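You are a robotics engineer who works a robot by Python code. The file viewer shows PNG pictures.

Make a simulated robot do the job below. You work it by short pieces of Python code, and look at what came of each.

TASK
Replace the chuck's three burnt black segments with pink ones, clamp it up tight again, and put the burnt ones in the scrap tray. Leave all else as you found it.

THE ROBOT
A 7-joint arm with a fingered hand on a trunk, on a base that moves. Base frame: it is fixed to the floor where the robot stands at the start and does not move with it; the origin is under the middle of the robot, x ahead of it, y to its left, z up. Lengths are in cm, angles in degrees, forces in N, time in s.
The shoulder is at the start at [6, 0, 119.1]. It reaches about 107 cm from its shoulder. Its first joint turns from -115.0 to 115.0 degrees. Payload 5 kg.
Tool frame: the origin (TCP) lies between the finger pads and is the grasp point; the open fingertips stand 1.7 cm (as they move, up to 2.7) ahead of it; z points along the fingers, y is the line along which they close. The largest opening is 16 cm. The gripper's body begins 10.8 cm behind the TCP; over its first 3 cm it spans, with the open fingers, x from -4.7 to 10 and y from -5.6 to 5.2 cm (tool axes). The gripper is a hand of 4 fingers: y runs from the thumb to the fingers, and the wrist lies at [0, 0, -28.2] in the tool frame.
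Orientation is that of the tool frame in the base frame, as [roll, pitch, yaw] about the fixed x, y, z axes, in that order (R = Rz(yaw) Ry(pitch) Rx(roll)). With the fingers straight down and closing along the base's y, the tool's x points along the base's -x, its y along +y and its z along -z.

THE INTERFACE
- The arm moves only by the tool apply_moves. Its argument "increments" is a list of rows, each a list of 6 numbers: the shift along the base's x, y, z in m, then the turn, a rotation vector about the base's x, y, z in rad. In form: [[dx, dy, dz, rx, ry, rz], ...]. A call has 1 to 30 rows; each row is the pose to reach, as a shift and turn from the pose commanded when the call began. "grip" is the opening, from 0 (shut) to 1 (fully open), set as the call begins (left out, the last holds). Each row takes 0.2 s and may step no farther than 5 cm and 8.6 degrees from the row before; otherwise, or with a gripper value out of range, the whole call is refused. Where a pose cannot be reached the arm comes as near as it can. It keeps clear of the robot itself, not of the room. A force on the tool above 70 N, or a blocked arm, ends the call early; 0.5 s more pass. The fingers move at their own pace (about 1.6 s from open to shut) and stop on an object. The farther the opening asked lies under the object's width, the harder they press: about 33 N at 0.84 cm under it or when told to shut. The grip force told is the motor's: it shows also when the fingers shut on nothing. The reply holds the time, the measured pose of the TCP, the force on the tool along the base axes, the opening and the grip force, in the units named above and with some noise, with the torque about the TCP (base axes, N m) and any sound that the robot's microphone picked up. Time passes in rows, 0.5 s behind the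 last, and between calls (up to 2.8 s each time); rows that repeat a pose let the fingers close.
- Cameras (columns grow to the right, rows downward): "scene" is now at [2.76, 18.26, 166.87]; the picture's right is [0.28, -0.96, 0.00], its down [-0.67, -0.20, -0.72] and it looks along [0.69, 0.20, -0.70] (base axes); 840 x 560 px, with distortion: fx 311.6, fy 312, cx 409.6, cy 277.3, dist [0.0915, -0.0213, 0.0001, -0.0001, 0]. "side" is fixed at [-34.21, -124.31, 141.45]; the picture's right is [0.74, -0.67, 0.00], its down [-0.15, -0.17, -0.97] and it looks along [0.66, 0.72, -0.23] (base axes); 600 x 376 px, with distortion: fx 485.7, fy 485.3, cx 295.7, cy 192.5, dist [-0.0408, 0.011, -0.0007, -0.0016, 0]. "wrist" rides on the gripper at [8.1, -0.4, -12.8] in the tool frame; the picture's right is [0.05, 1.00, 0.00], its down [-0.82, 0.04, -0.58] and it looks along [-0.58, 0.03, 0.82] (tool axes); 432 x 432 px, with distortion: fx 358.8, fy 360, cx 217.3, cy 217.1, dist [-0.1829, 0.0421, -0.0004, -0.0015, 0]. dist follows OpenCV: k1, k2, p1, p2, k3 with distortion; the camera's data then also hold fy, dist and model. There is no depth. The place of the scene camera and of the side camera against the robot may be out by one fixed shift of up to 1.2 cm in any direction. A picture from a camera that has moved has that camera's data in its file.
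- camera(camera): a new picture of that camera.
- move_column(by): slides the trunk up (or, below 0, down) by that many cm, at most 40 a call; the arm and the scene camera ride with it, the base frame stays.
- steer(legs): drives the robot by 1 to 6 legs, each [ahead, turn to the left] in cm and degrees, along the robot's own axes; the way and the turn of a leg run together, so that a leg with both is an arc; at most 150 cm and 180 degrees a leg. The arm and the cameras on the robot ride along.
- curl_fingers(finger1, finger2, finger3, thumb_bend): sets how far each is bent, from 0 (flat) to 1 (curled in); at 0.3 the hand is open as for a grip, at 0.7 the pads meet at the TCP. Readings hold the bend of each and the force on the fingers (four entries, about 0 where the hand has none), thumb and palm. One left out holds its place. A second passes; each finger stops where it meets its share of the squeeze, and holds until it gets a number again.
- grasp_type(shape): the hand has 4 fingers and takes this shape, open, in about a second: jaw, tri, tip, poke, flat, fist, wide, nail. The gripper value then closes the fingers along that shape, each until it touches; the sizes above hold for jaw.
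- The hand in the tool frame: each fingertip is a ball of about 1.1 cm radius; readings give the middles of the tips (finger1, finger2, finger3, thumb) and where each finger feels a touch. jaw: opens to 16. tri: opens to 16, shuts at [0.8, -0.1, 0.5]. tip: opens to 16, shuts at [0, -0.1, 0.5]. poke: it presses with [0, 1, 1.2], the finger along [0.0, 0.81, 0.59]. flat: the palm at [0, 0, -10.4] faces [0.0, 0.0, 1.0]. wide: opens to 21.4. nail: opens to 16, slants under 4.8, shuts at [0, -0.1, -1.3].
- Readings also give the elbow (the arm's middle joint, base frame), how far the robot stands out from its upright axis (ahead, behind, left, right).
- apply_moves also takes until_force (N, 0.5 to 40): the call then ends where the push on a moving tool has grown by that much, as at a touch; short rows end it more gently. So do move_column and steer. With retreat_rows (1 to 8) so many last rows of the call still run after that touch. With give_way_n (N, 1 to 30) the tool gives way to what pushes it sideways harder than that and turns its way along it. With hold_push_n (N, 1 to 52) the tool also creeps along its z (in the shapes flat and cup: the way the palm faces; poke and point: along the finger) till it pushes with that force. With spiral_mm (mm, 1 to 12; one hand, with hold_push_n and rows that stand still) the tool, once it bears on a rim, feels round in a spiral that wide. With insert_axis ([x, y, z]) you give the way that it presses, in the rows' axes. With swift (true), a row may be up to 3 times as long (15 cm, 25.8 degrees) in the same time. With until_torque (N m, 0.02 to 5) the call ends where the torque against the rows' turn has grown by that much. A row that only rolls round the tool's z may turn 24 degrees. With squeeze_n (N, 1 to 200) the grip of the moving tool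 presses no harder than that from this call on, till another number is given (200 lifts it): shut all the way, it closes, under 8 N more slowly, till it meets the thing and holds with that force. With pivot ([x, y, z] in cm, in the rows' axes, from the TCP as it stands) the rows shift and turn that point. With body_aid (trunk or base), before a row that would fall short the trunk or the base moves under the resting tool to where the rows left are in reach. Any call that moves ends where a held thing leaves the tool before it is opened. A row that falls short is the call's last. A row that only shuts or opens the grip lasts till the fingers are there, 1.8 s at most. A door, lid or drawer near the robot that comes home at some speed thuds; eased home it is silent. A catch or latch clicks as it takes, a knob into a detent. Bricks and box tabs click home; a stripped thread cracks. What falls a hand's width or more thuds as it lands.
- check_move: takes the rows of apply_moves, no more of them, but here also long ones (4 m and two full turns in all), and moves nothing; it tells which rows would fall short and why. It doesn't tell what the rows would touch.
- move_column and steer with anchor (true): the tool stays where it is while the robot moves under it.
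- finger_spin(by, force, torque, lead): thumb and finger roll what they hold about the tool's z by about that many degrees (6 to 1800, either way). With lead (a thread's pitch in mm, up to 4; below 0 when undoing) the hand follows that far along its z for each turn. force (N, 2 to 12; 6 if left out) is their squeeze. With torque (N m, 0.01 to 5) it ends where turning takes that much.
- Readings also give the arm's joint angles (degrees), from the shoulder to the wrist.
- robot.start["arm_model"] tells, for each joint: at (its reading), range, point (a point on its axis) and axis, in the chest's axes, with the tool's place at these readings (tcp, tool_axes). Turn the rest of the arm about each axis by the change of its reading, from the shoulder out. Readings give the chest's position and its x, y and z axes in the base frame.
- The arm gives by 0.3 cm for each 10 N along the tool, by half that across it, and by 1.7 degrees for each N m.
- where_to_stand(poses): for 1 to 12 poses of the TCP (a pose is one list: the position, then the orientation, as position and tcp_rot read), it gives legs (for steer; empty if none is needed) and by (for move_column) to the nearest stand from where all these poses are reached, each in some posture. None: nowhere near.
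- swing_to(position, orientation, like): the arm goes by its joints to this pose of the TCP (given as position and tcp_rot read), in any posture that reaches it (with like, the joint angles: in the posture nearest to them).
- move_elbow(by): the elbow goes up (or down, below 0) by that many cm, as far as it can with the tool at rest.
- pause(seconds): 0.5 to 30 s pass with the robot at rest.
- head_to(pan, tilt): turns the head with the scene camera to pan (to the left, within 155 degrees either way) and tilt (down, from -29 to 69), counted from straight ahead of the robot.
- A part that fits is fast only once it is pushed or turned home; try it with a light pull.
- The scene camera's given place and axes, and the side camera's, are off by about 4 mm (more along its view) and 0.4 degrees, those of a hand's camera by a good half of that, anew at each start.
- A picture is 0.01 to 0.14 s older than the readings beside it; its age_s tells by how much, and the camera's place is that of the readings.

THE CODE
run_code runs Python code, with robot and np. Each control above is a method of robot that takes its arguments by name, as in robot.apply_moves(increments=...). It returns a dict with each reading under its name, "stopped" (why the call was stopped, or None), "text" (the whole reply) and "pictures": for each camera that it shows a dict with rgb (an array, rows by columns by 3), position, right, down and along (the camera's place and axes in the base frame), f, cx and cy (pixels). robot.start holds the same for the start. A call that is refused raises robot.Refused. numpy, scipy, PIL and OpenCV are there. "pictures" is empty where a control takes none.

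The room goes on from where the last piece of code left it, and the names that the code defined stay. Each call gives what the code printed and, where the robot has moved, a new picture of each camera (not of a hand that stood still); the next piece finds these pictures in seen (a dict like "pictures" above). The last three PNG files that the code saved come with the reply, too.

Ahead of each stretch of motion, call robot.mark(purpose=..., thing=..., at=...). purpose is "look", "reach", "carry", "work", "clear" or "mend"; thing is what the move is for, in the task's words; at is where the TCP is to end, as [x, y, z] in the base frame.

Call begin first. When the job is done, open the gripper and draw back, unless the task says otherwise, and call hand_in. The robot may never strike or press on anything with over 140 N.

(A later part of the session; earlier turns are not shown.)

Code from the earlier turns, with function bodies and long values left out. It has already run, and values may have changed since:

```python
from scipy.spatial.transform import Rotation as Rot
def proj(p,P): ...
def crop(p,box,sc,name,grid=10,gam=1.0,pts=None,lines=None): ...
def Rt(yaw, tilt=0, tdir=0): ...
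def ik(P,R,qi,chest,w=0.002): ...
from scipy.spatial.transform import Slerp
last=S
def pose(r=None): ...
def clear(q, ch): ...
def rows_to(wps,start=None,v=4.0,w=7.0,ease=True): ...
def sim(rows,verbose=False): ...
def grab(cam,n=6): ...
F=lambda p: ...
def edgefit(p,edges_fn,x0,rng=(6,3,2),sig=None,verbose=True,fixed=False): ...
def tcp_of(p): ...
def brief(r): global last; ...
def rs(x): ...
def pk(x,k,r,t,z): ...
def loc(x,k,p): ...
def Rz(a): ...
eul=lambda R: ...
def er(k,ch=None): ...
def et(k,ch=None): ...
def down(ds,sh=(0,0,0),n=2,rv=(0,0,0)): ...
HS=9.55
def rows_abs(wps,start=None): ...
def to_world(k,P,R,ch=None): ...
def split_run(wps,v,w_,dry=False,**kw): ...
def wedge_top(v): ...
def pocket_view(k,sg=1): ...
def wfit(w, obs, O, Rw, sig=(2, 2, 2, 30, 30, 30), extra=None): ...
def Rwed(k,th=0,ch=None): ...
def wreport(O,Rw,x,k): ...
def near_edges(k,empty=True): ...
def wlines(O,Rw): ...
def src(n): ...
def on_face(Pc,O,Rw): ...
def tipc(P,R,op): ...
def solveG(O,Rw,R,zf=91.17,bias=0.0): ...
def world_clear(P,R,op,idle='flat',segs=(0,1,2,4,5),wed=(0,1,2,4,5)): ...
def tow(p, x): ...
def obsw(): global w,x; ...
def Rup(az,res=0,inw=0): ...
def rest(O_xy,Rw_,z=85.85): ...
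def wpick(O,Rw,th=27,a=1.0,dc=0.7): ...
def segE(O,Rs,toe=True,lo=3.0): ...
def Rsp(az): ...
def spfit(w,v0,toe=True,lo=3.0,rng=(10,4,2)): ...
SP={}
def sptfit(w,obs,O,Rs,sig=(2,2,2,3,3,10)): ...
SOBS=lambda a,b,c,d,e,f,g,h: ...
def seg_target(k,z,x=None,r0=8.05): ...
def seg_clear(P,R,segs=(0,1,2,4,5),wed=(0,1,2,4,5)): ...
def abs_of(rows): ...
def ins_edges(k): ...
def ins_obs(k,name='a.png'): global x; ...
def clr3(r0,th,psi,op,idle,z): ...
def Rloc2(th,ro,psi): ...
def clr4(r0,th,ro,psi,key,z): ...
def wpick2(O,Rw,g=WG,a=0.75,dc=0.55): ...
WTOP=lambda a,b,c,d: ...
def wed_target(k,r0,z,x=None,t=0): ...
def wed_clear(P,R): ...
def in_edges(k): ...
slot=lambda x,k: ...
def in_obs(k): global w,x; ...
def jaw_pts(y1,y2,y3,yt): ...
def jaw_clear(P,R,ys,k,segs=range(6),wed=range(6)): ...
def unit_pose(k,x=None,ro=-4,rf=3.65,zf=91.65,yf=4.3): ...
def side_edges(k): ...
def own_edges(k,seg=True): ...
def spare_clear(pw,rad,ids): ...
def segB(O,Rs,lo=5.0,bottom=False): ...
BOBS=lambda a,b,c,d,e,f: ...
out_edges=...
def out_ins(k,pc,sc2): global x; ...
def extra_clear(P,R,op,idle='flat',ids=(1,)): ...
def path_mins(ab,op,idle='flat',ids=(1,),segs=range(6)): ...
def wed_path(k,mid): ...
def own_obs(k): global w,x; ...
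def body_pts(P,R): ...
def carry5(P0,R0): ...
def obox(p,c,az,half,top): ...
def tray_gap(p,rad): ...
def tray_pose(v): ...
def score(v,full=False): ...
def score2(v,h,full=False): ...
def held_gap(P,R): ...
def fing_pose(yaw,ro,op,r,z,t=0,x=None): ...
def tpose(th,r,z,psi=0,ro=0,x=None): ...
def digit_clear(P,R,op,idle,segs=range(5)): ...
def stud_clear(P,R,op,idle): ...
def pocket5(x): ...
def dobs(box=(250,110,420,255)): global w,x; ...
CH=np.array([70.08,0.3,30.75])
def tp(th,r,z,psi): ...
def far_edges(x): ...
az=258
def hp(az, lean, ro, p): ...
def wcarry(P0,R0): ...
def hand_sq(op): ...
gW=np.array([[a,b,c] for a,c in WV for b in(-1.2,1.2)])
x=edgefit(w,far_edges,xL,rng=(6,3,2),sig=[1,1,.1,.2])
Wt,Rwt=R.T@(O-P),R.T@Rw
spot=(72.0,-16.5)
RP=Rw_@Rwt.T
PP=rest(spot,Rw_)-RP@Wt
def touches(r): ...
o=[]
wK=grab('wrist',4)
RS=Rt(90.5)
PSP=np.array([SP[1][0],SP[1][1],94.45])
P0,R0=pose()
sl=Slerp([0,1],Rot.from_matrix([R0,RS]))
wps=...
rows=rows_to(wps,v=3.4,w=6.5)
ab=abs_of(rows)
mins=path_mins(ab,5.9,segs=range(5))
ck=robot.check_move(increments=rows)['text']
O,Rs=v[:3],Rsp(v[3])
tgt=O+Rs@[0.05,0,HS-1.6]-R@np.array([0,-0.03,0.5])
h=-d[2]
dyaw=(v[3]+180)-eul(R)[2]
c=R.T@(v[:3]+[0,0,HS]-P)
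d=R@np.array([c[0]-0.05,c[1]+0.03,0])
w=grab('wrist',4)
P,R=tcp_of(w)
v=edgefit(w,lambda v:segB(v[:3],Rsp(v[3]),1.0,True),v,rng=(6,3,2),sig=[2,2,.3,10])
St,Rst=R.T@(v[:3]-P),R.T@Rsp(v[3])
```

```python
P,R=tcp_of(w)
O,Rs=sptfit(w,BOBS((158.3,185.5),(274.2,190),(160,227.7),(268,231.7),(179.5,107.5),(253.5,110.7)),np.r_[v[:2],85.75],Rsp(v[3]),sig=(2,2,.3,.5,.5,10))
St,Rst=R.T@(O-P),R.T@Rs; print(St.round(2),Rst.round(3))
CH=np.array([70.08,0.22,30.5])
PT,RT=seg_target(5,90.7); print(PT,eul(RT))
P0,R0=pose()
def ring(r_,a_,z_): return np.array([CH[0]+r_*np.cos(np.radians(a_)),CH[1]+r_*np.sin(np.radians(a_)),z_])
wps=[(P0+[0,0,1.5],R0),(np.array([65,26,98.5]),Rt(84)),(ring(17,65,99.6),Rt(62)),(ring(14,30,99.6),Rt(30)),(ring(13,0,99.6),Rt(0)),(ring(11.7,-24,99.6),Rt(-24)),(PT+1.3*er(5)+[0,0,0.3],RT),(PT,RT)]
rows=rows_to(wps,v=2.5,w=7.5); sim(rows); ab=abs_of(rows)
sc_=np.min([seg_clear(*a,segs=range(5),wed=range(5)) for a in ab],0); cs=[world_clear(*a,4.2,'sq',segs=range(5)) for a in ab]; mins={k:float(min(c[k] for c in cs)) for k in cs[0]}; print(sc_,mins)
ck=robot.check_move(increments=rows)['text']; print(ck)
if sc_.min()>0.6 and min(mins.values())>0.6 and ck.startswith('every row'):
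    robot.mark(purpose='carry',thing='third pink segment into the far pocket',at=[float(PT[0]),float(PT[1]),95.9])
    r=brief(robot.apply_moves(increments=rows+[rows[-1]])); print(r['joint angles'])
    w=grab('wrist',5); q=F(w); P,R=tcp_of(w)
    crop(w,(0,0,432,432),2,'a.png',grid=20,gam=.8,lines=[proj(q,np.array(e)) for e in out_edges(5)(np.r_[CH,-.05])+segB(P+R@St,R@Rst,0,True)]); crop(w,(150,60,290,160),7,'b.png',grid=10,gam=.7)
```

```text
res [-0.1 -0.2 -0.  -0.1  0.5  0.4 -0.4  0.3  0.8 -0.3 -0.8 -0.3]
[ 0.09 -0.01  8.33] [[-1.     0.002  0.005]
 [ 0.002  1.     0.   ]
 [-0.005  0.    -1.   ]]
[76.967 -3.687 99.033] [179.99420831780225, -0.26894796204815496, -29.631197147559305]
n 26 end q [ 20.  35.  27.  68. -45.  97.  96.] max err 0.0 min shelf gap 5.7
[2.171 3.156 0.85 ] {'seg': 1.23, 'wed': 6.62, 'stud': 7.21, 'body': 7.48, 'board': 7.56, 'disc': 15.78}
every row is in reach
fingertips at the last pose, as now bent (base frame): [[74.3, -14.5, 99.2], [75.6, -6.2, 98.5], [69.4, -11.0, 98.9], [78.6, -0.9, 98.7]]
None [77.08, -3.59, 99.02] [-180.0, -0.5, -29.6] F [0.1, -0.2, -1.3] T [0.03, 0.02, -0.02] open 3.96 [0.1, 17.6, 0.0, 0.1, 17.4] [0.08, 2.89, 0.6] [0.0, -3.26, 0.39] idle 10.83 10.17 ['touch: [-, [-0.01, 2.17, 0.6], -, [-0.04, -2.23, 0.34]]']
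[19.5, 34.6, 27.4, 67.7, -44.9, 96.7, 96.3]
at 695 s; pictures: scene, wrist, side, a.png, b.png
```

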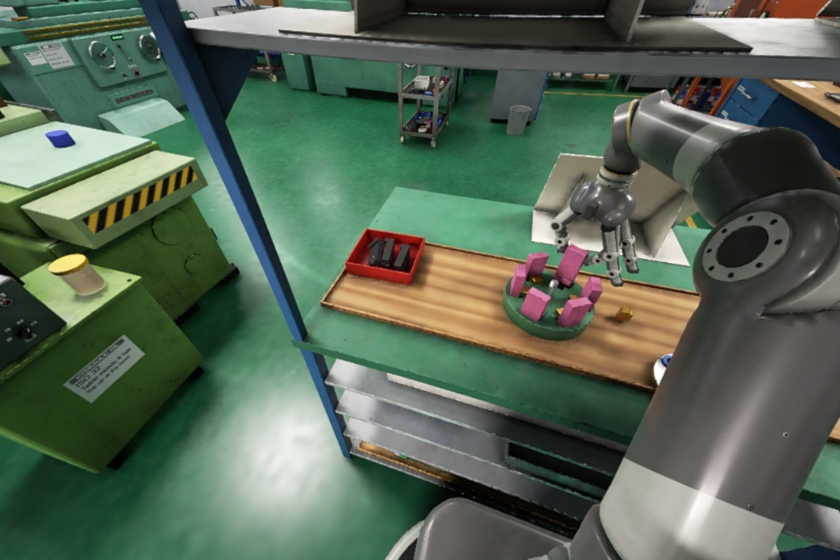

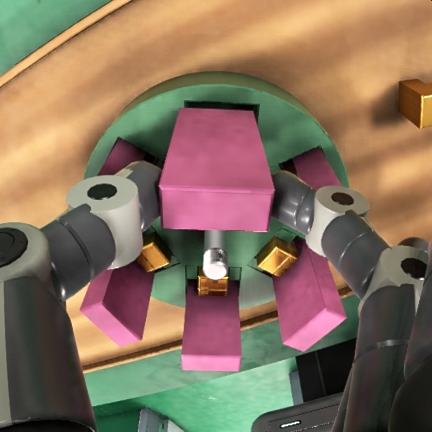

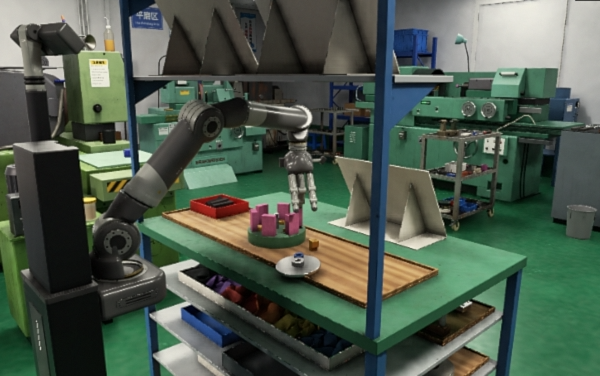

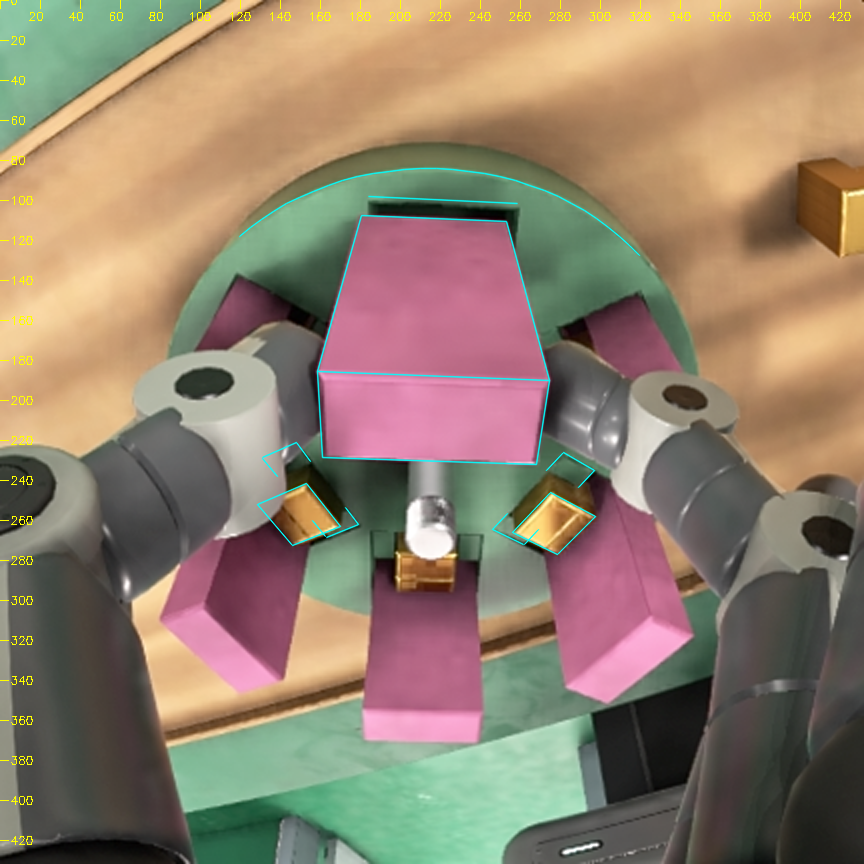

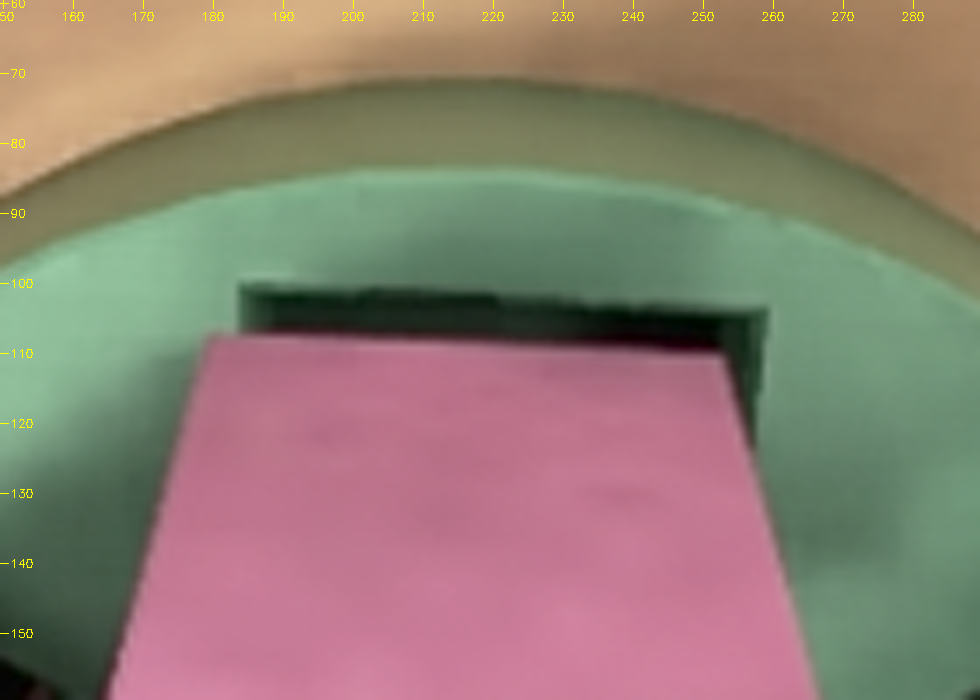

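```python
dr,dt,zb=out_ins(5,[(183.7,100.0),(259.2,103.7)],[(179.3,107.3),(253.3,110.2)])
sh=(dr-0.15)*er(5)+dt*et(5); print(sh); h=zb-87.35
P0,R0=pose(); print(world_clear(P0+sh-[0,0,h],R0,4.0,'sq',segs=range(5)),world_clear(P0+sh-[0,0,h],R0,5.3,'flat',segs=range(5)))
if np.linalg.norm(sh)<0.6:
    r=brief(robot.apply_moves(increments=down([0.1,0.3,0.5,0.7,0.9,1.15,1.5,1.95,2.4,2.8,h-.2,h,h+.2,h+.4],sh,2,(0,0,np.radians(-0.4))),until_force=6))
    w=grab('wrist',4); crop(w,(130,60,310,260),5,'b.png',grid=10,gam=.7); P,R=tcp_of(w); print((P+R@St).round(2))
```

```text
foot z 90.71 widths 4.74 4.5 pocket edge minus foot edge r,t 0.18 -0.31 yaws -0.0 0.4 pocket r [ 9.05 -0.04 89.82]
[-0.125 -0.29   0.   ]
{'seg': np.float64(0.79), 'wed': np.float64(3.54), 'stud': np.float64(6.57), 'body': np.float64(4.11), 'board': np.float64(8.11), 'disc': np.float64(14.05)} {'seg': np.float64(0.54), 'wed': np.float64(3.84), 'stud': np.float64(6.83), 'body': np.float64(4.11), 'board': np.float64(8.11), 'disc': np.float64(12.47)}
stopped in row 14: the force on the tool changed by as much as was asked; the commanded pose now lies on the row's line, as far along as the tool got [76.95, -3.9, 95.7] [-179.9, -0.4, -30.0] F [-0.3, -0.1, 0.2] T [0.0, 0.01, -0.01] open 3.96 [0.0, 17.9, 0.0, 0.0, 18.2] [0.08, 2.89, 0.6] [0.0, -3.26, 0.39] idle 10.83 10.17 ['touch: [-, [-0.05, 2.06, 0.63], -, [-0.03, -2.32, 0.42]]']
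[76.99 -3.61 87.29]
at 698 s; pictures: scene, wrist, side, b.png
```

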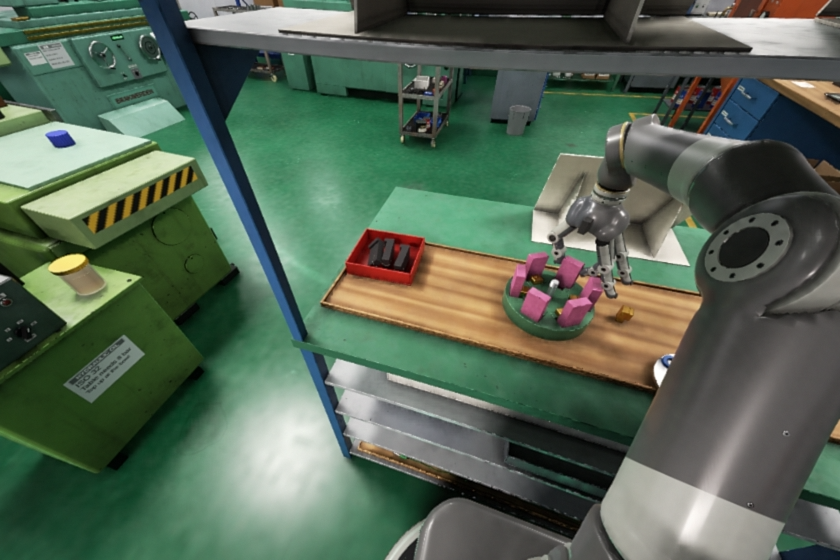

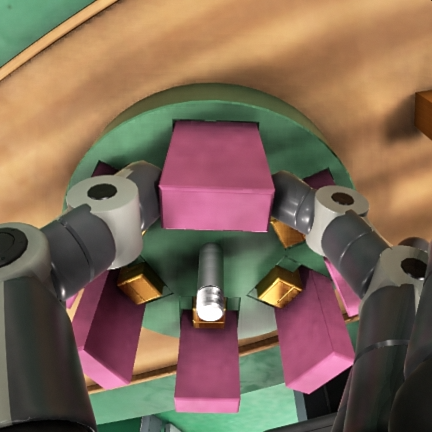

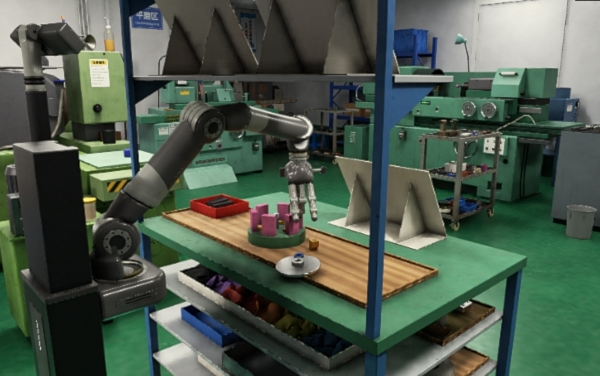

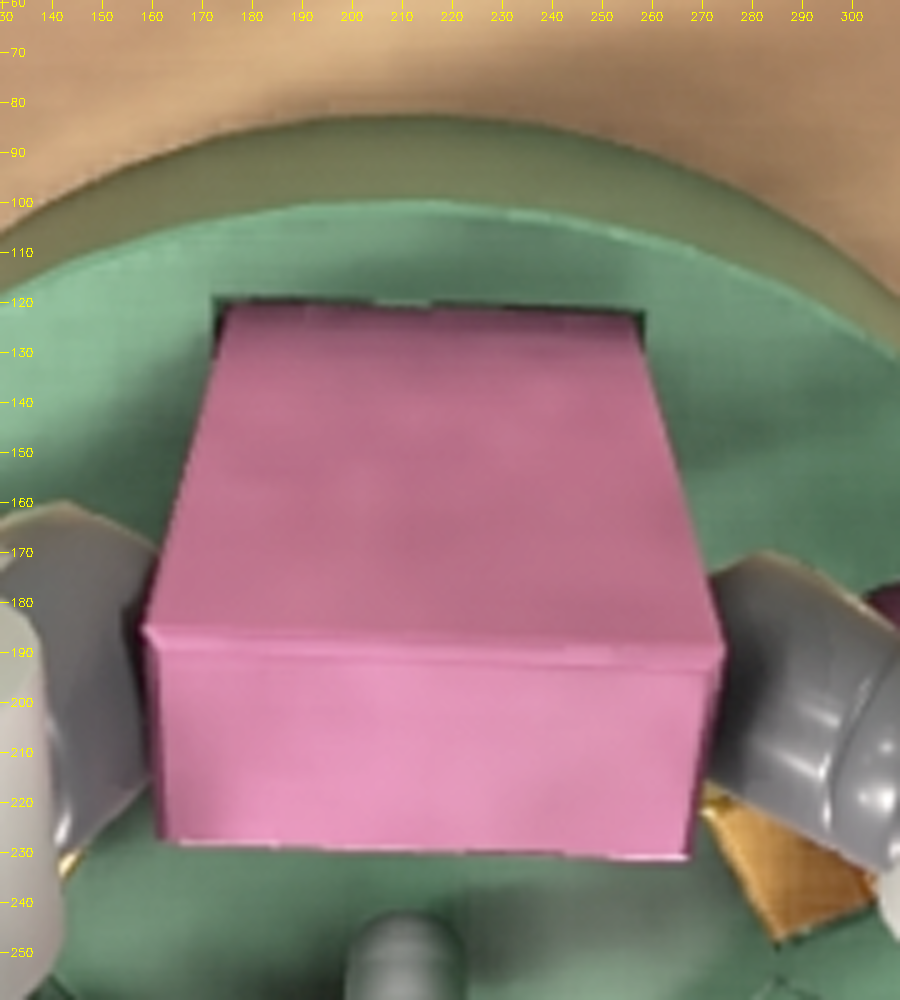

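```python
O,Rw=wfit(wK,WTOP((193,194.5),(237,197),(190,230.5),(236,233)),np.r_[spot,85.85],Rup(az),sig=(2,2,.15,.1,.1,15)); OK5,azK5=O,np.degrees(np.arctan2(Rw[1,0],Rw[0,0])); print(OK5,azK5)
Pq,Rq=wpick2(np.r_[OK5[:2],85.85],Rup(azK5)); print(Pq,eul(Rq),path_mins([(Pq,Rq)],3.6,ids=()),path_mins([(Pq,Rq)],1.9,'sq',ids=()))
P0,R0=pose()
robot.mark(purpose='clear',thing='third pink segment, seated',at=[float(P0[0]),float(P0[1]),99.4])
r=brief(robot.apply_moves(increments=down([0,0,0,-0.3,-1.2,-2.6,-3.7]),grip=0.33))
P0,R0=pose(); sl=Slerp([0,1],Rot.from_matrix([R0,Rq]))
wps=[(np.array([77,-9,100.3]),sl(.25).as_matrix()),(np.array([74.5,-15,99]),sl(.75).as_matrix()),(Pq+[0,0,5.5],Rq),(Pq+[0,0,2.4],Rq)]
rows=rows_to(wps,v=2.3,w=7.5); sim(rows); mins=path_mins(abs_of(rows),4.5,ids=()); print(mins)
ck=robot.check_move(increments=rows)['text']; print(ck)
if min(mins.values())>0.8 and ck.startswith('every row'):
    robot.mark(purpose='reach',thing='third brass wedge standing on the board',at=[float(a) for a in Pq])
    r=brief(robot.apply_moves(increments=rows+[rows[-1]],grip=0.225)); print(r['joint angles'])
    w=grab('wrist',5); q=F(w)
    crop(w,(140,100,300,260),6,'b.png',grid=10,gam=.7,lines=[proj(q,np.array(l)) for l in wlines(np.r_[OK5[:2],85.85],Rup(azK5))])
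```

```text
res [-0.2 -1.1 -0.  -0.7 -0.3  0.6  0.6  1. ]
[ 71.628 -16.1    85.728] -104.76542782914613
[ 71.399 -17.14   89.417] [177.4625923683223, -37.97273582293606, 70.79643913340678] {'seg': 5.89, 'wed': 7.95, 'stud': 14.09, 'body': 4.74, 'board': 1.92, 'disc': 4.68, 'tray': 47.8, 'spare': 9.0, 'palm': 10.13} {'seg': 6.2, 'wed': 8.25, 'stud': 14.34, 'body': 4.99, 'board': 0.56, 'disc': 4.74, 'tray': 48.1, 'spare': 9.0, 'palm': 10.13}
None [76.96, -4.06, 99.35] [-179.9, -0.5, -30.0] F [0.2, 0.5, -0.9] T [0.0, -0.03, 0.02] open 5.35 [0.0, 0.0, 0.1, 0.0, 0.0] [-0.02, 3.71, 0.6] [0.0, -3.9, 0.33] idle 12.08 11.8 []
n 18 end q [ 71.  48.  60.  86. -24.  75. -22.] max err 0.0 min shelf gap 5.4
{'seg': 1.0, 'wed': 7.09, 'stud': 7.49, 'body': 4.82, 'board': 4.31, 'disc': 6.36, 'tray': 33.12, 'spare': 9.0, 'palm': 11.26}
every row is in reach
fingertips at the last pose, as now bent (base frame): [[83.2, -19.7, 94.9], [74.9, -18.0, 91.5], [81.4, -24.0, 91.1], [67.8, -15.4, 91.4]]
None [71.29, -17.02, 91.89] [177.4, -37.9, 71.0] F [0.3, -0.2, -0.8] T [0.0, -0.03, 0.01] open 3.6 [0.1, 0.0, 0.0, 0.1, 0.1] [0.06, 2.85, 0.71] [-0.03, -3.05, 0.35] idle 12.39 12.47 []
[70.1, 47.5, 59.1, 86.2, -22.5, 74.9, -22.4]
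at 705 s; pictures: scene, wrist, side, b.png
```

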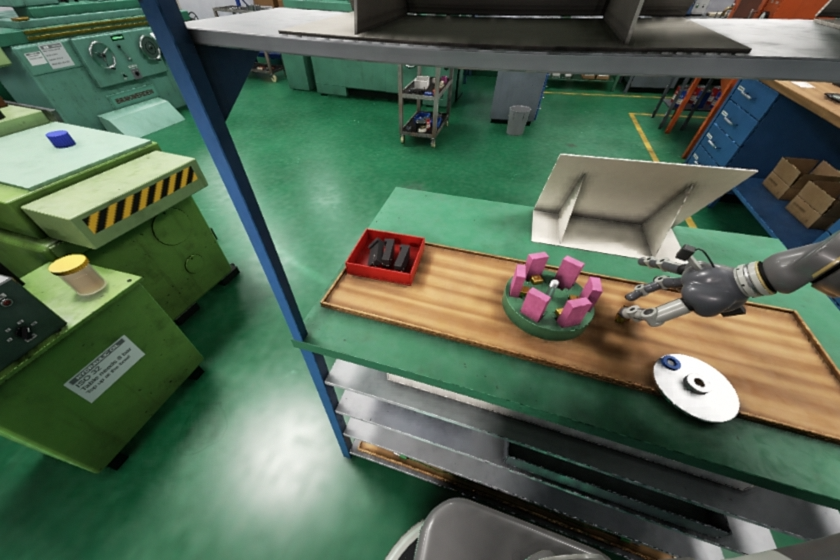

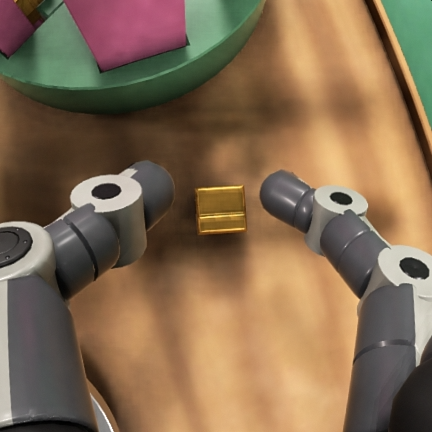

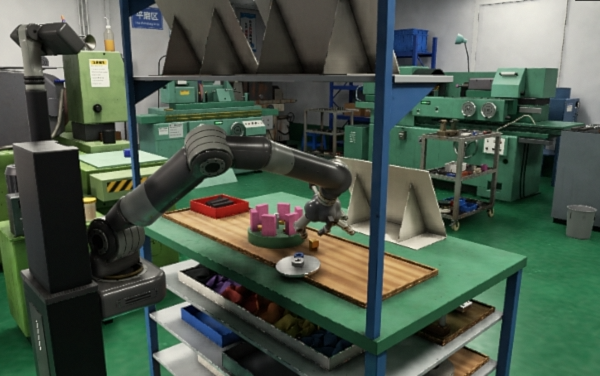

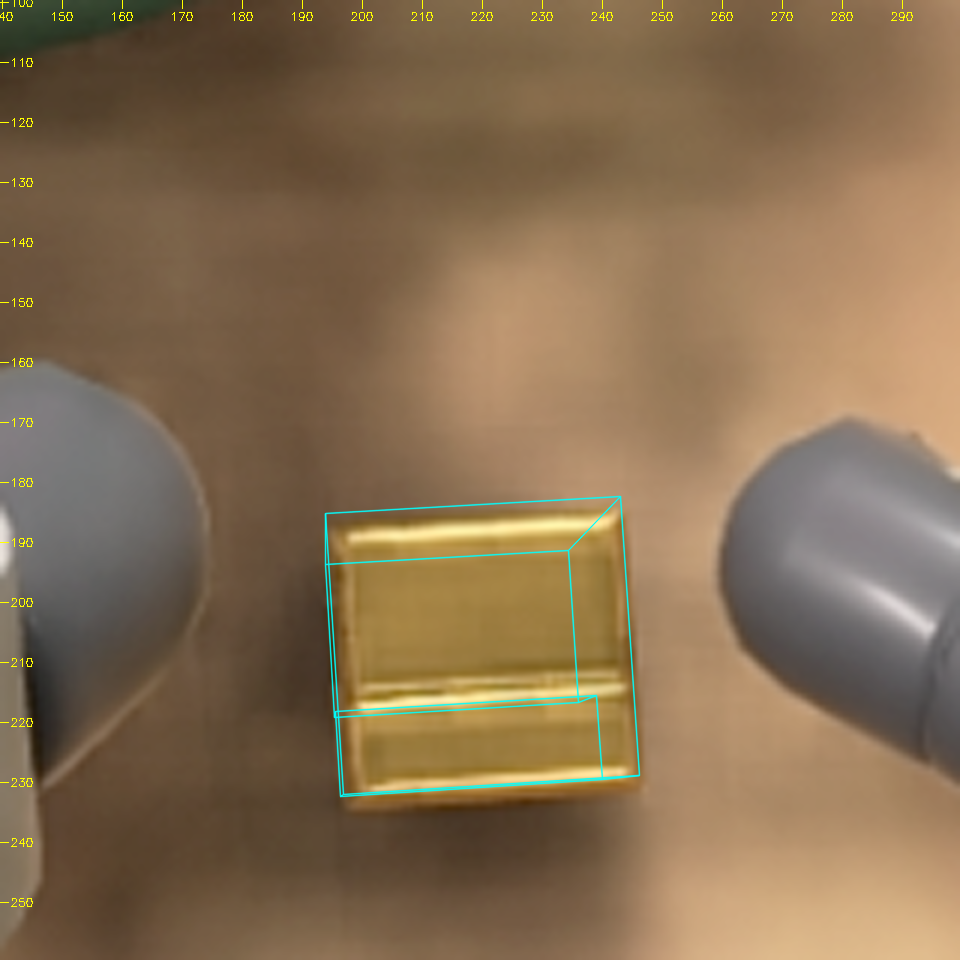

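```python
O,Rw=wfit(w,WTOP((194.7,186.7),(244,184),(197.5,234.7),(246.7,231.3)),np.r_[OK5[:2],85.85],Rup(azK5),sig=(2,2,.15,.1,.1,10)); print(O,np.degrees(np.arctan2(Rw[1,0],Rw[0,0])))
P,R=tcp_of(w); Pq,Rq=wpick2(O,Rw,dc=0.55); d=Pq-P; rv=Rot.from_matrix(Rq@R.T).as_rotvec(); h=-d[2]; print(d.round(2),np.degrees(rv).round(1))
Wt,Rwt=Rq.T@(O-Pq),Rq.T@Rw
def wed_t2(r0,z,th,azo=0,t=0):
    x_=np.r_[CH,0]; Rw_=Rz(azo)@Rwed(5,th,x_); R_=Rw_@Rwt.T; return pk(x_,5,r0,t,z)-R_@Wt,R_
chest=np.array(last['chest position']); qn=np.array(last['joint angles'],float)
for dz in (6,9,12):
    o=[]
    for a in ((4.6,97.9,-9),(4.2,95.5,-4),(4.05,93.8,0),(4.62,90.3,0),(4.62,88.3,0)):
        qq,e=ik(*wed_t2(*a),np.array([15,50,25,40,-70,130,-120.]),chest+[0,0,dz],w=0.005); o.append((qq[[3,5]].round(0).astype(int).tolist(),round(float(e),1),round(float(clear(qq,chest+[0,0,dz])),1)))
    qq,e=ik(Pq+[0,0,dz],Rq,qn,chest+[0,0,dz]); print(dz,o,'at pick',round(clear(qq,chest+[0,0,dz]),1))
for a in ((4.6,97.9,-9),(4.2,95.5,-4),(4.05,93.8,0),(4.62,90.3,0),(4.62,88.3,0)): print(a,wed_t2(*a)[0].round(1),path_mins([wed_t2(*a)],1.9,'sq',ids=()),wed_clear(*wed_t2(*a)))
```

```text
res [-0.   0.3 -0.2  0.5 -0.  -0.5  0.2 -0.2]
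[ 71.634 -16.215  85.894] -104.92641182629518
[ 0.31 -0.44 -2.32] [ 0.3  0.  -0.3]
6 [([44, 137], 0.0, 9.5), ([39, 146], 0.0, 12.8), ([33, 157], 0.0, 16.1), ([33, 151], 0.0, 17.8), ([35, 145], 0.0, 18.3)] at pick 11.2
9 [([48, 130], 0.0, 6.9), ([43, 138], 0.0, 10.2), ([36, 148], 0.0, 13.6), ([35, 143], 0.0, 15.6), ([36, 139], 0.0, 16.3)] at pick 8.3
12 [([51, 125], 0.0, 4.5), ([45, 132], 0.0, 8.0), ([39, 141], 0.0, 11.4), ([37, 138], 0.0, 13.6), ([37, 135], 0.0, 14.5)] at pick 5.4
(4.6, 97.9, -9) [ 74.5  -2.2 101.6] {'seg': 3.52, 'wed': 8.9, 'stud': 5.97, 'body': 9.5, 'board': 13.23, 'disc': 22.6, 'tray': 27.68, 'spare': 9.0, 'palm': 12.97} 1.45
(4.2, 95.5, -4) [74.5 -2.2 99.1] {'seg': 1.59, 'wed': 6.49, 'stud': 4.16, 'body': 6.81, 'board': 10.49, 'disc': 20.9, 'tray': 26.83, 'spare': 9.0, 'palm': 10.39} 0.56
(4.05, 93.8, 0) [74.6 -2.3 97.4] {'seg': 0.56, 'wed': 4.78, 'stud': 3.36, 'body': 4.93, 'board': 8.51, 'disc': 19.84, 'tray': 26.4, 'spare': 9.0, 'palm': 8.9} 0.6
(4.62, 90.3, 0) [75.  -2.5 93.9] {'seg': -0.09, 'wed': 1.38, 'stud': 3.61, 'body': 2.25, 'board': 5.01, 'disc': 18.37, 'tray': 25.85, 'spare': 9.0, 'palm': 6.37} 0.03
(4.62, 88.3, 0) [75.  -2.5 91.9] {'seg': -0.09, 'wed': -0.19, 'stud': 3.61, 'body': 0.4, 'board': 3.01, 'disc': 17.69, 'tray': 25.57, 'spare': 9.0, 'palm': 4.79} 0.03
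at 705 s; pictures: none, as the robot has not moved
```

```python
r=brief(robot.apply_moves(increments=down([0.3,1.0,1.8,h-.1,h],np.r_[d[:2],0],2,rv)))
r=brief(robot.apply_moves(increments=down([0]*7),grip=0.0,squeeze_n=8)); print(r['fingertips'])
w=grab('wrist',5); q=F(w)
crop(w,(140,100,300,260),6,'b.png',grid=10,gam=.7,lines=[proj(q,np.array(l)) for l in wlines(O,Rw)[:0]])
```

```text
None [71.69, -17.38, 89.44] [177.8, -38.1, 70.0] F [0.9, -1.1, -0.1] T [-0.01, 0.02, 0.01] open 3.6 [0.0, 0.0, 0.0, 0.1, 0.0] [0.06, 2.85, 0.71] [-0.03, -3.05, 0.35] idle 12.39 12.47 []
None [71.69, -17.37, 89.45] [177.8, -38.2, 70.1] F [-0.15, 0.05, 0.08] T [0.0, 0.01, 0.05] open 2.14 [0.1, 6.5, 0.0, 0.1, 6.6] [0.0, 1.82, 0.58] [-0.01, -2.38, 0.43] idle 9.65 9.5 ['touch: [-, [0.0, 1.01, 0.49], -, [0.11, -1.38, 0.47]]']
[[2.96, 9.65, 0.39], [0.0, 1.82, 0.58], [-3.02, 9.5, 0.52], [-0.01, -2.38, 0.43]]
at 709 s; pictures: scene, wrist, side, b.png
```

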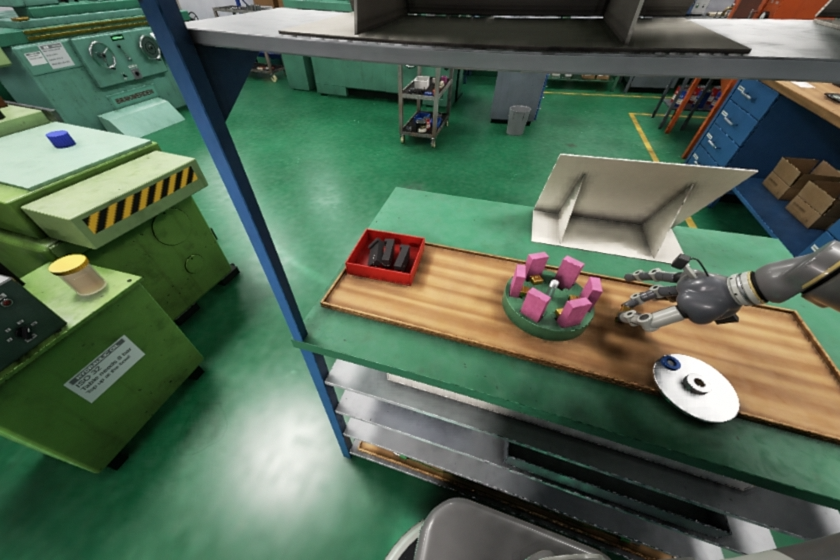

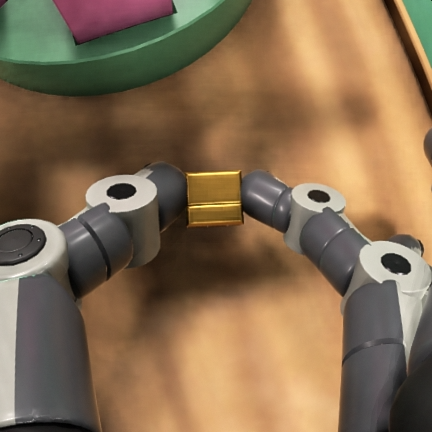

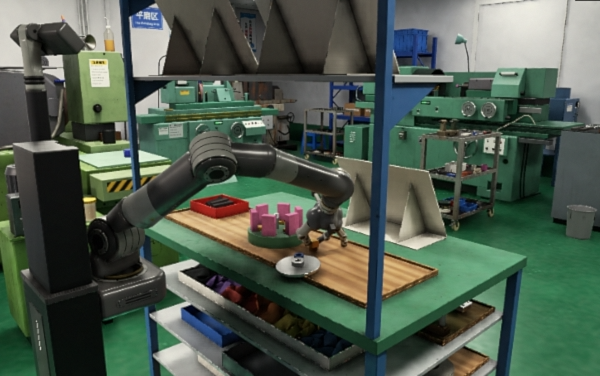

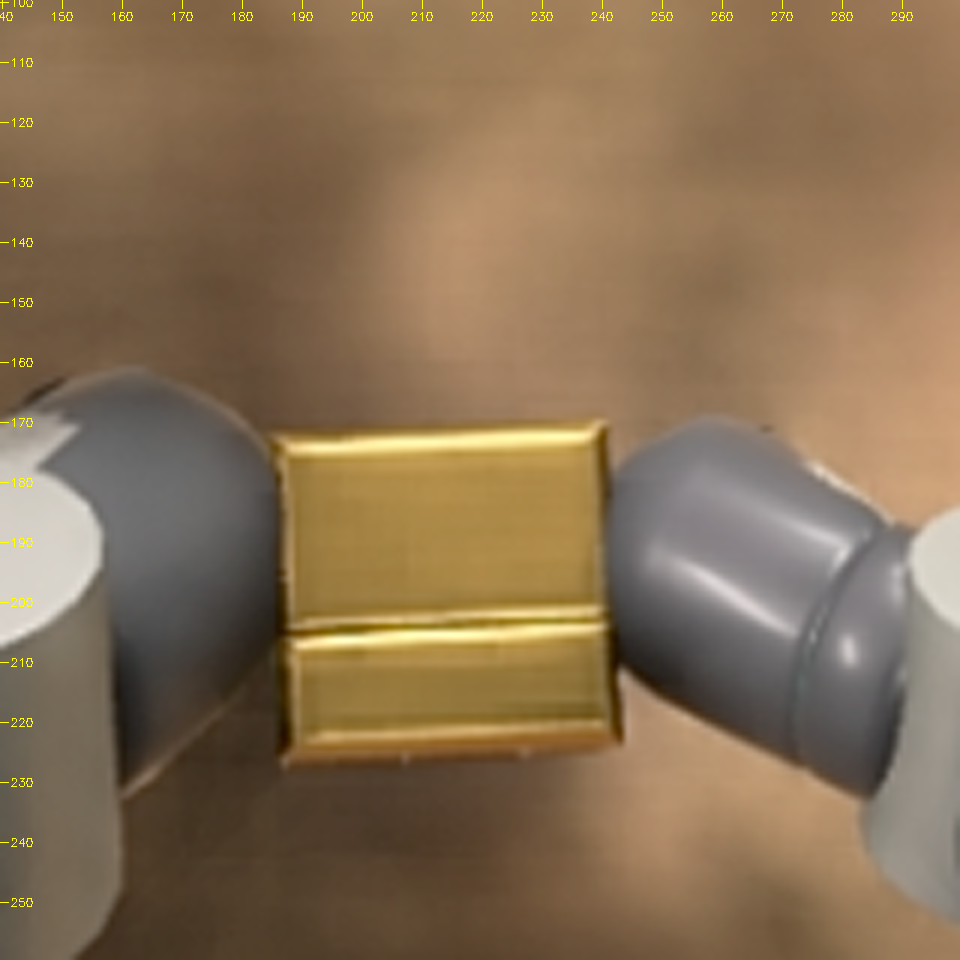

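```python
P,R=tcp_of(w)
O,Rw=wfit(w,WTOP((184.3,172.3),(241.2,169.7),(186.5,227.5),(244,223.8)),O,Rw,sig=(2,2,.1,.5,.5,10))
Wt,Rwt=R.T@(O-P),R.T@Rw; print([on_face(P+R@np.array(last['fingertips'][i]),O,Rw) for i in (1,3)],np.degrees(np.arctan2(Rw[1,0],Rw[0,0])))
fin=wed_t2(4.62,88.4,0)
robot.mark(purpose='carry',thing='third brass wedge into its slot at the far segment',at=[float(a) for a in fin[0]])
r=brief(robot.move_column(by=7)); print(r['joint angles'],r['elbow'],r['chest position'])
P0,R0=pose(); Pa,Ra=wed_t2(4.6,97.9,-9); sl=Slerp([0,1],Rot.from_matrix([R0,Ra]))
wps=[(np.array([72.5,-14.5,100.5]),sl(.15).as_matrix()),(np.array([73.5,-9,101.9]),sl(.55).as_matrix()),(Pa+[0,-0.6,0],sl(.95).as_matrix()),wed_t2(4.2,95.5,-4),wed_t2(4.05,93.8,0)]
rows=rows_to(wps,v=1.9,w=6.5); sim(rows); ab=abs_of(rows); mins=path_mins(ab,1.9,'sq',ids=()); wc=min(wed_clear(*a) for a in ab); print(mins,wc)
ck=robot.check_move(increments=rows_abs(ab+[wed_t2(4.62,90.3,0),fin]))['text']; print(ck)
if ck.startswith('every row') and min(mins.values())>0.3 and wc>0.3:
    r=brief(robot.apply_moves(increments=rows+[rows[-1]])); print(r['joint angles'],r['fingertips'])
    L=in_obs(5); crop(w,(150,130,290,290),6,'a.png',grid=10,gam=.7,lines=[proj(F(w),np.array(e)) for e in wlines(tcp_of(w)[0]+tcp_of(w)[1]@Wt,tcp_of(w)[1]@Rwt)[:2]+[slot(x,5)]])
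```

```text
res [-0.2  0.2 -0.2  0.4  0.2 -0.6  0.2  0.1]
[array([0.85, 1.93, 3.13]), array([ 0.57, -2.26,  3.11])] -105.81940990224322
None [71.68, -17.48, 96.44] [177.9, -38.3, 70.1] F [-0.1, 0.5, -1.5] T [-0.02, 0.03, -0.01] open 2.14 [0.1, 6.4, 0.1, 0.1, 6.5] [0.0, 1.82, 0.58] [-0.01, -2.38, 0.43] idle 9.65 9.46 ['touch: [-, [0.1, 1.06, 0.54], -, [0.14, -1.4, 0.43]]']
[69.8, 50.3, 58.7, 85.9, -23.6, 73.2, -21.6] [27.27, -28.1, 129.84] [7.34, 0.01, 106.65]
n 17 end q [  19.   68.   38.   31.  -82.  160. -122.] max err 0.0 min shelf gap 8.6
{'seg': 0.6, 'wed': 4.75, 'stud': 3.35, 'body': 4.84, 'board': 8.04, 'disc': 10.73, 'tray': 26.3, 'spare': 9.0, 'palm': 8.86} 0.58
every row is in reach
fingertips at the last pose, as now bent (base frame): [[78.3, 6.8, 93.8], [75.8, -0.8, 91.6], [82.1, 4.1, 90.0], [73.5, -4.3, 91.6]]
None [74.5, -2.32, 97.3] [177.6, -38.0, 146.8] F [0.4, 0.1, -1.1] T [0.04, -0.01, -0.01] open 2.14 [0.0, 6.3, 0.0, 0.1, 6.4] [0.0, 1.82, 0.58] [-0.01, -2.38, 0.43] idle 9.65 9.46 ['touch: [-, [0.01, 1.01, 0.49], -, [0.08, -1.34, 0.51]]']
[19.7, 67.3, 38.1, 32.2, -79.6, 158.2, -120.4] [[2.96, 9.65, 0.39], [0.0, 1.82, 0.58], [-2.98, 9.46, 0.57], [-0.01, -2.38, 0.43]]
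edgefit [70.151  0.092 30.541 -0.067] n 240 / 259 med 0.55
foot in [ 3.87 -0.06 93.89] foot out [ 5.37 -0.06 93.9 ] top in [ 3.86 -0.06 97.61] top out [ 6.13 -0.05 97.62] tilt -0.2 side 0.0 yaw 0.1
at 714 s; pictures: scene, wrist, side, b.png, a.png
```

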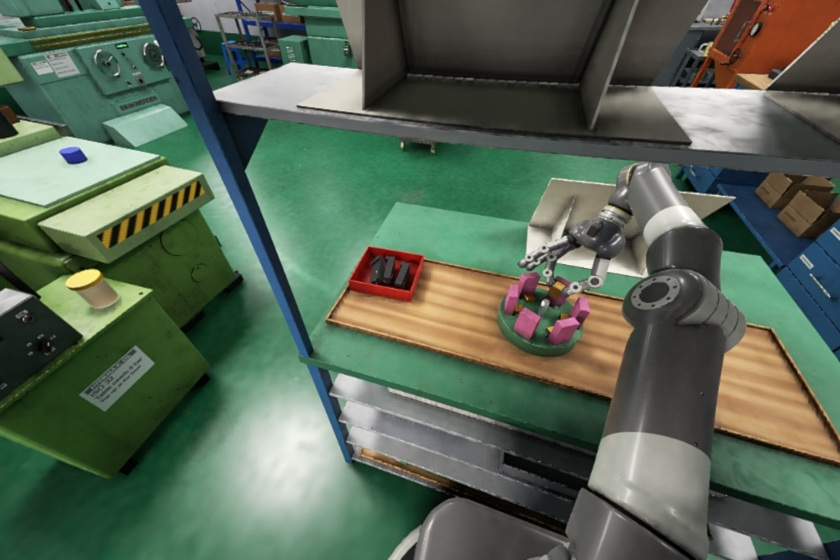

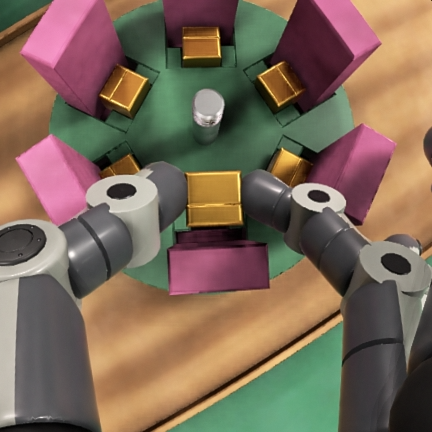

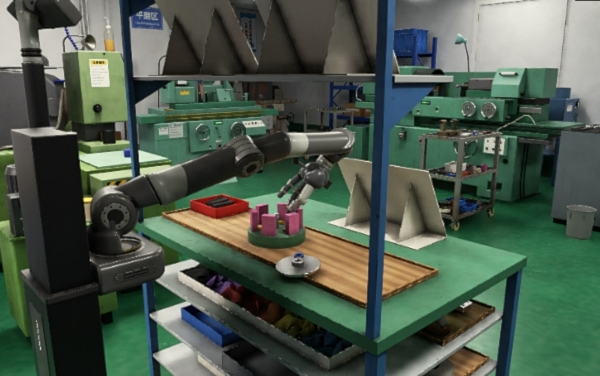

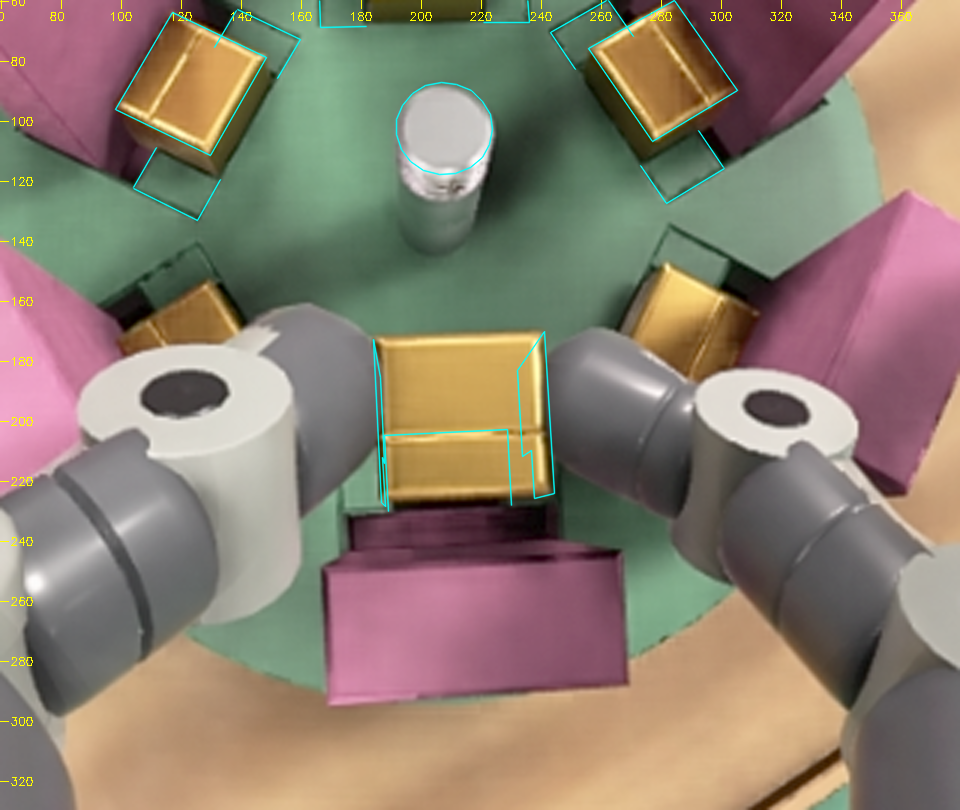

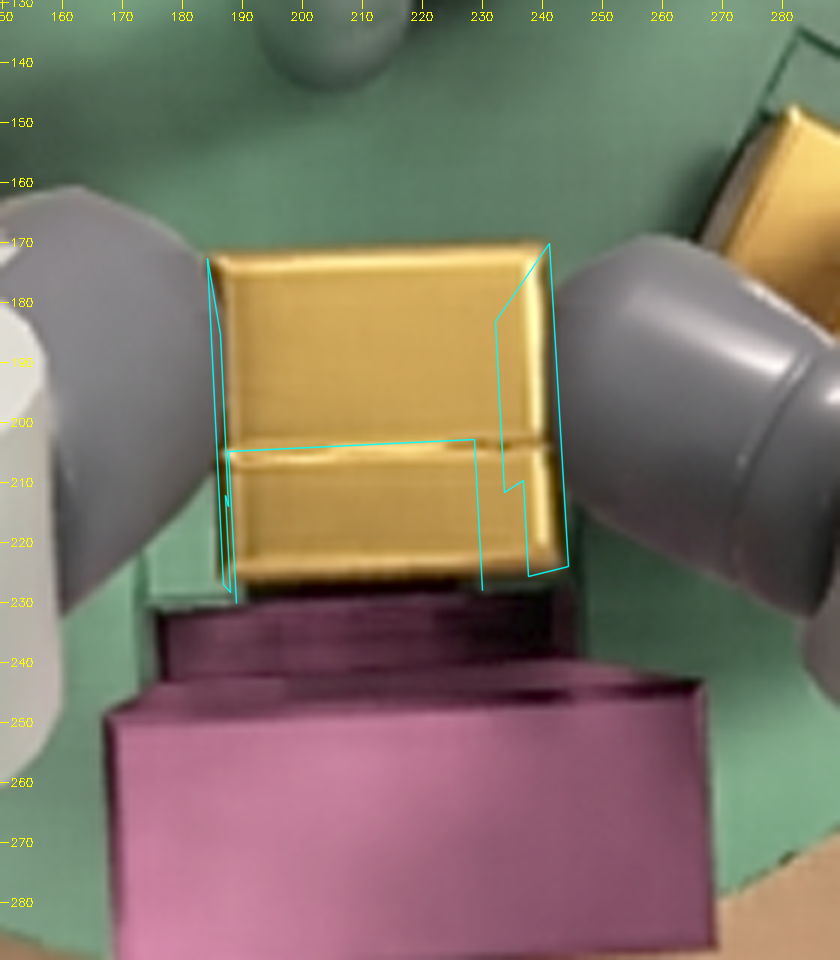

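```python
P,R=tcp_of(w); Rw=R@Rwt; L=loc(x,5,P+R@Wt-[0,0,x[3]]); yw=-np.arcsin(Rw[:,0]@et(5,x))
sh=(4.63-L[0])*er(5)+(0-L[1])*et(5); h=L[2]-90.35
r=brief(robot.apply_moves(increments=down([0.2,0.7,1.4,2.1,h-.7,h-.25,h],sh,4,(0,0,yw))))
L=in_obs(5)
sh=(4.62-L[0])*er(5)+(0-L[1])*et(5); print(sh)
if np.linalg.norm(sh)<0.3 and np.linalg.norm(last['ft_force'][:2])<2.5:
    r=brief(robot.apply_moves(increments=down([0.05,0.2,0.35,0.5,0.7,0.95,1.2,1.45,1.65,1.85,2.05,2.25],sh,1),until_force=4))
    L=in_obs(5)
```

```text
None [75.15, -2.52, 93.87] [177.6, -38.0, 146.8] F [0.6, -0.3, -2.4] T [0.0, -0.07, -0.02] open 2.14 [0.0, 6.3, 0.0, 0.0, 6.5] [0.0, 1.82, 0.58] [-0.01, -2.38, 0.43] idle 9.65 9.46 ['touch: [-, [0.0, 0.96, 0.54], -, [0.03, -1.39, 0.51]]']
edgefit [70.249  0.052 30.505  0.085] n 221 / 259 med 0.67
foot in [ 4.49  0.08 90.26] foot out [ 5.99  0.09 90.26] top in [ 4.48  0.08 93.98] top out [ 6.75  0.08 93.99] tilt -0.2 side -0.1 yaw 0.1
[ 0.074 -0.134  0.   ]
stopped in row 12: the force on the tool changed by as much as was asked; the commanded pose now lies on the row's line, as far along as the tool got [75.34, -2.72, 91.87] [177.9, -37.9, 146.7] F [0.5, -0.1, 0.2] T [-0.03, 0.05, 0.03] open 2.13 [0.0, 7.0, 0.1, 0.0, 8.7] [0.0, 1.82, 0.58] [-0.01, -2.38, 0.43] idle 9.65 9.46 ['touch: [-, [-0.16, 1.1, 0.48], -, [-0.22, -1.68, 0.78]]']
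edgefit [70.194  0.165 30.264 -0.082] n 166 / 259 med 0.76
foot in [ 4.7  -0.01 88.25] foot out [ 6.2   0.   88.26] top in [ 4.68 -0.   91.97] top out [ 6.95  0.01 91.98] tilt -0.3 side 0.1 yaw 0.4
at 719 s; pictures: scene, wrist, side, b.png
```

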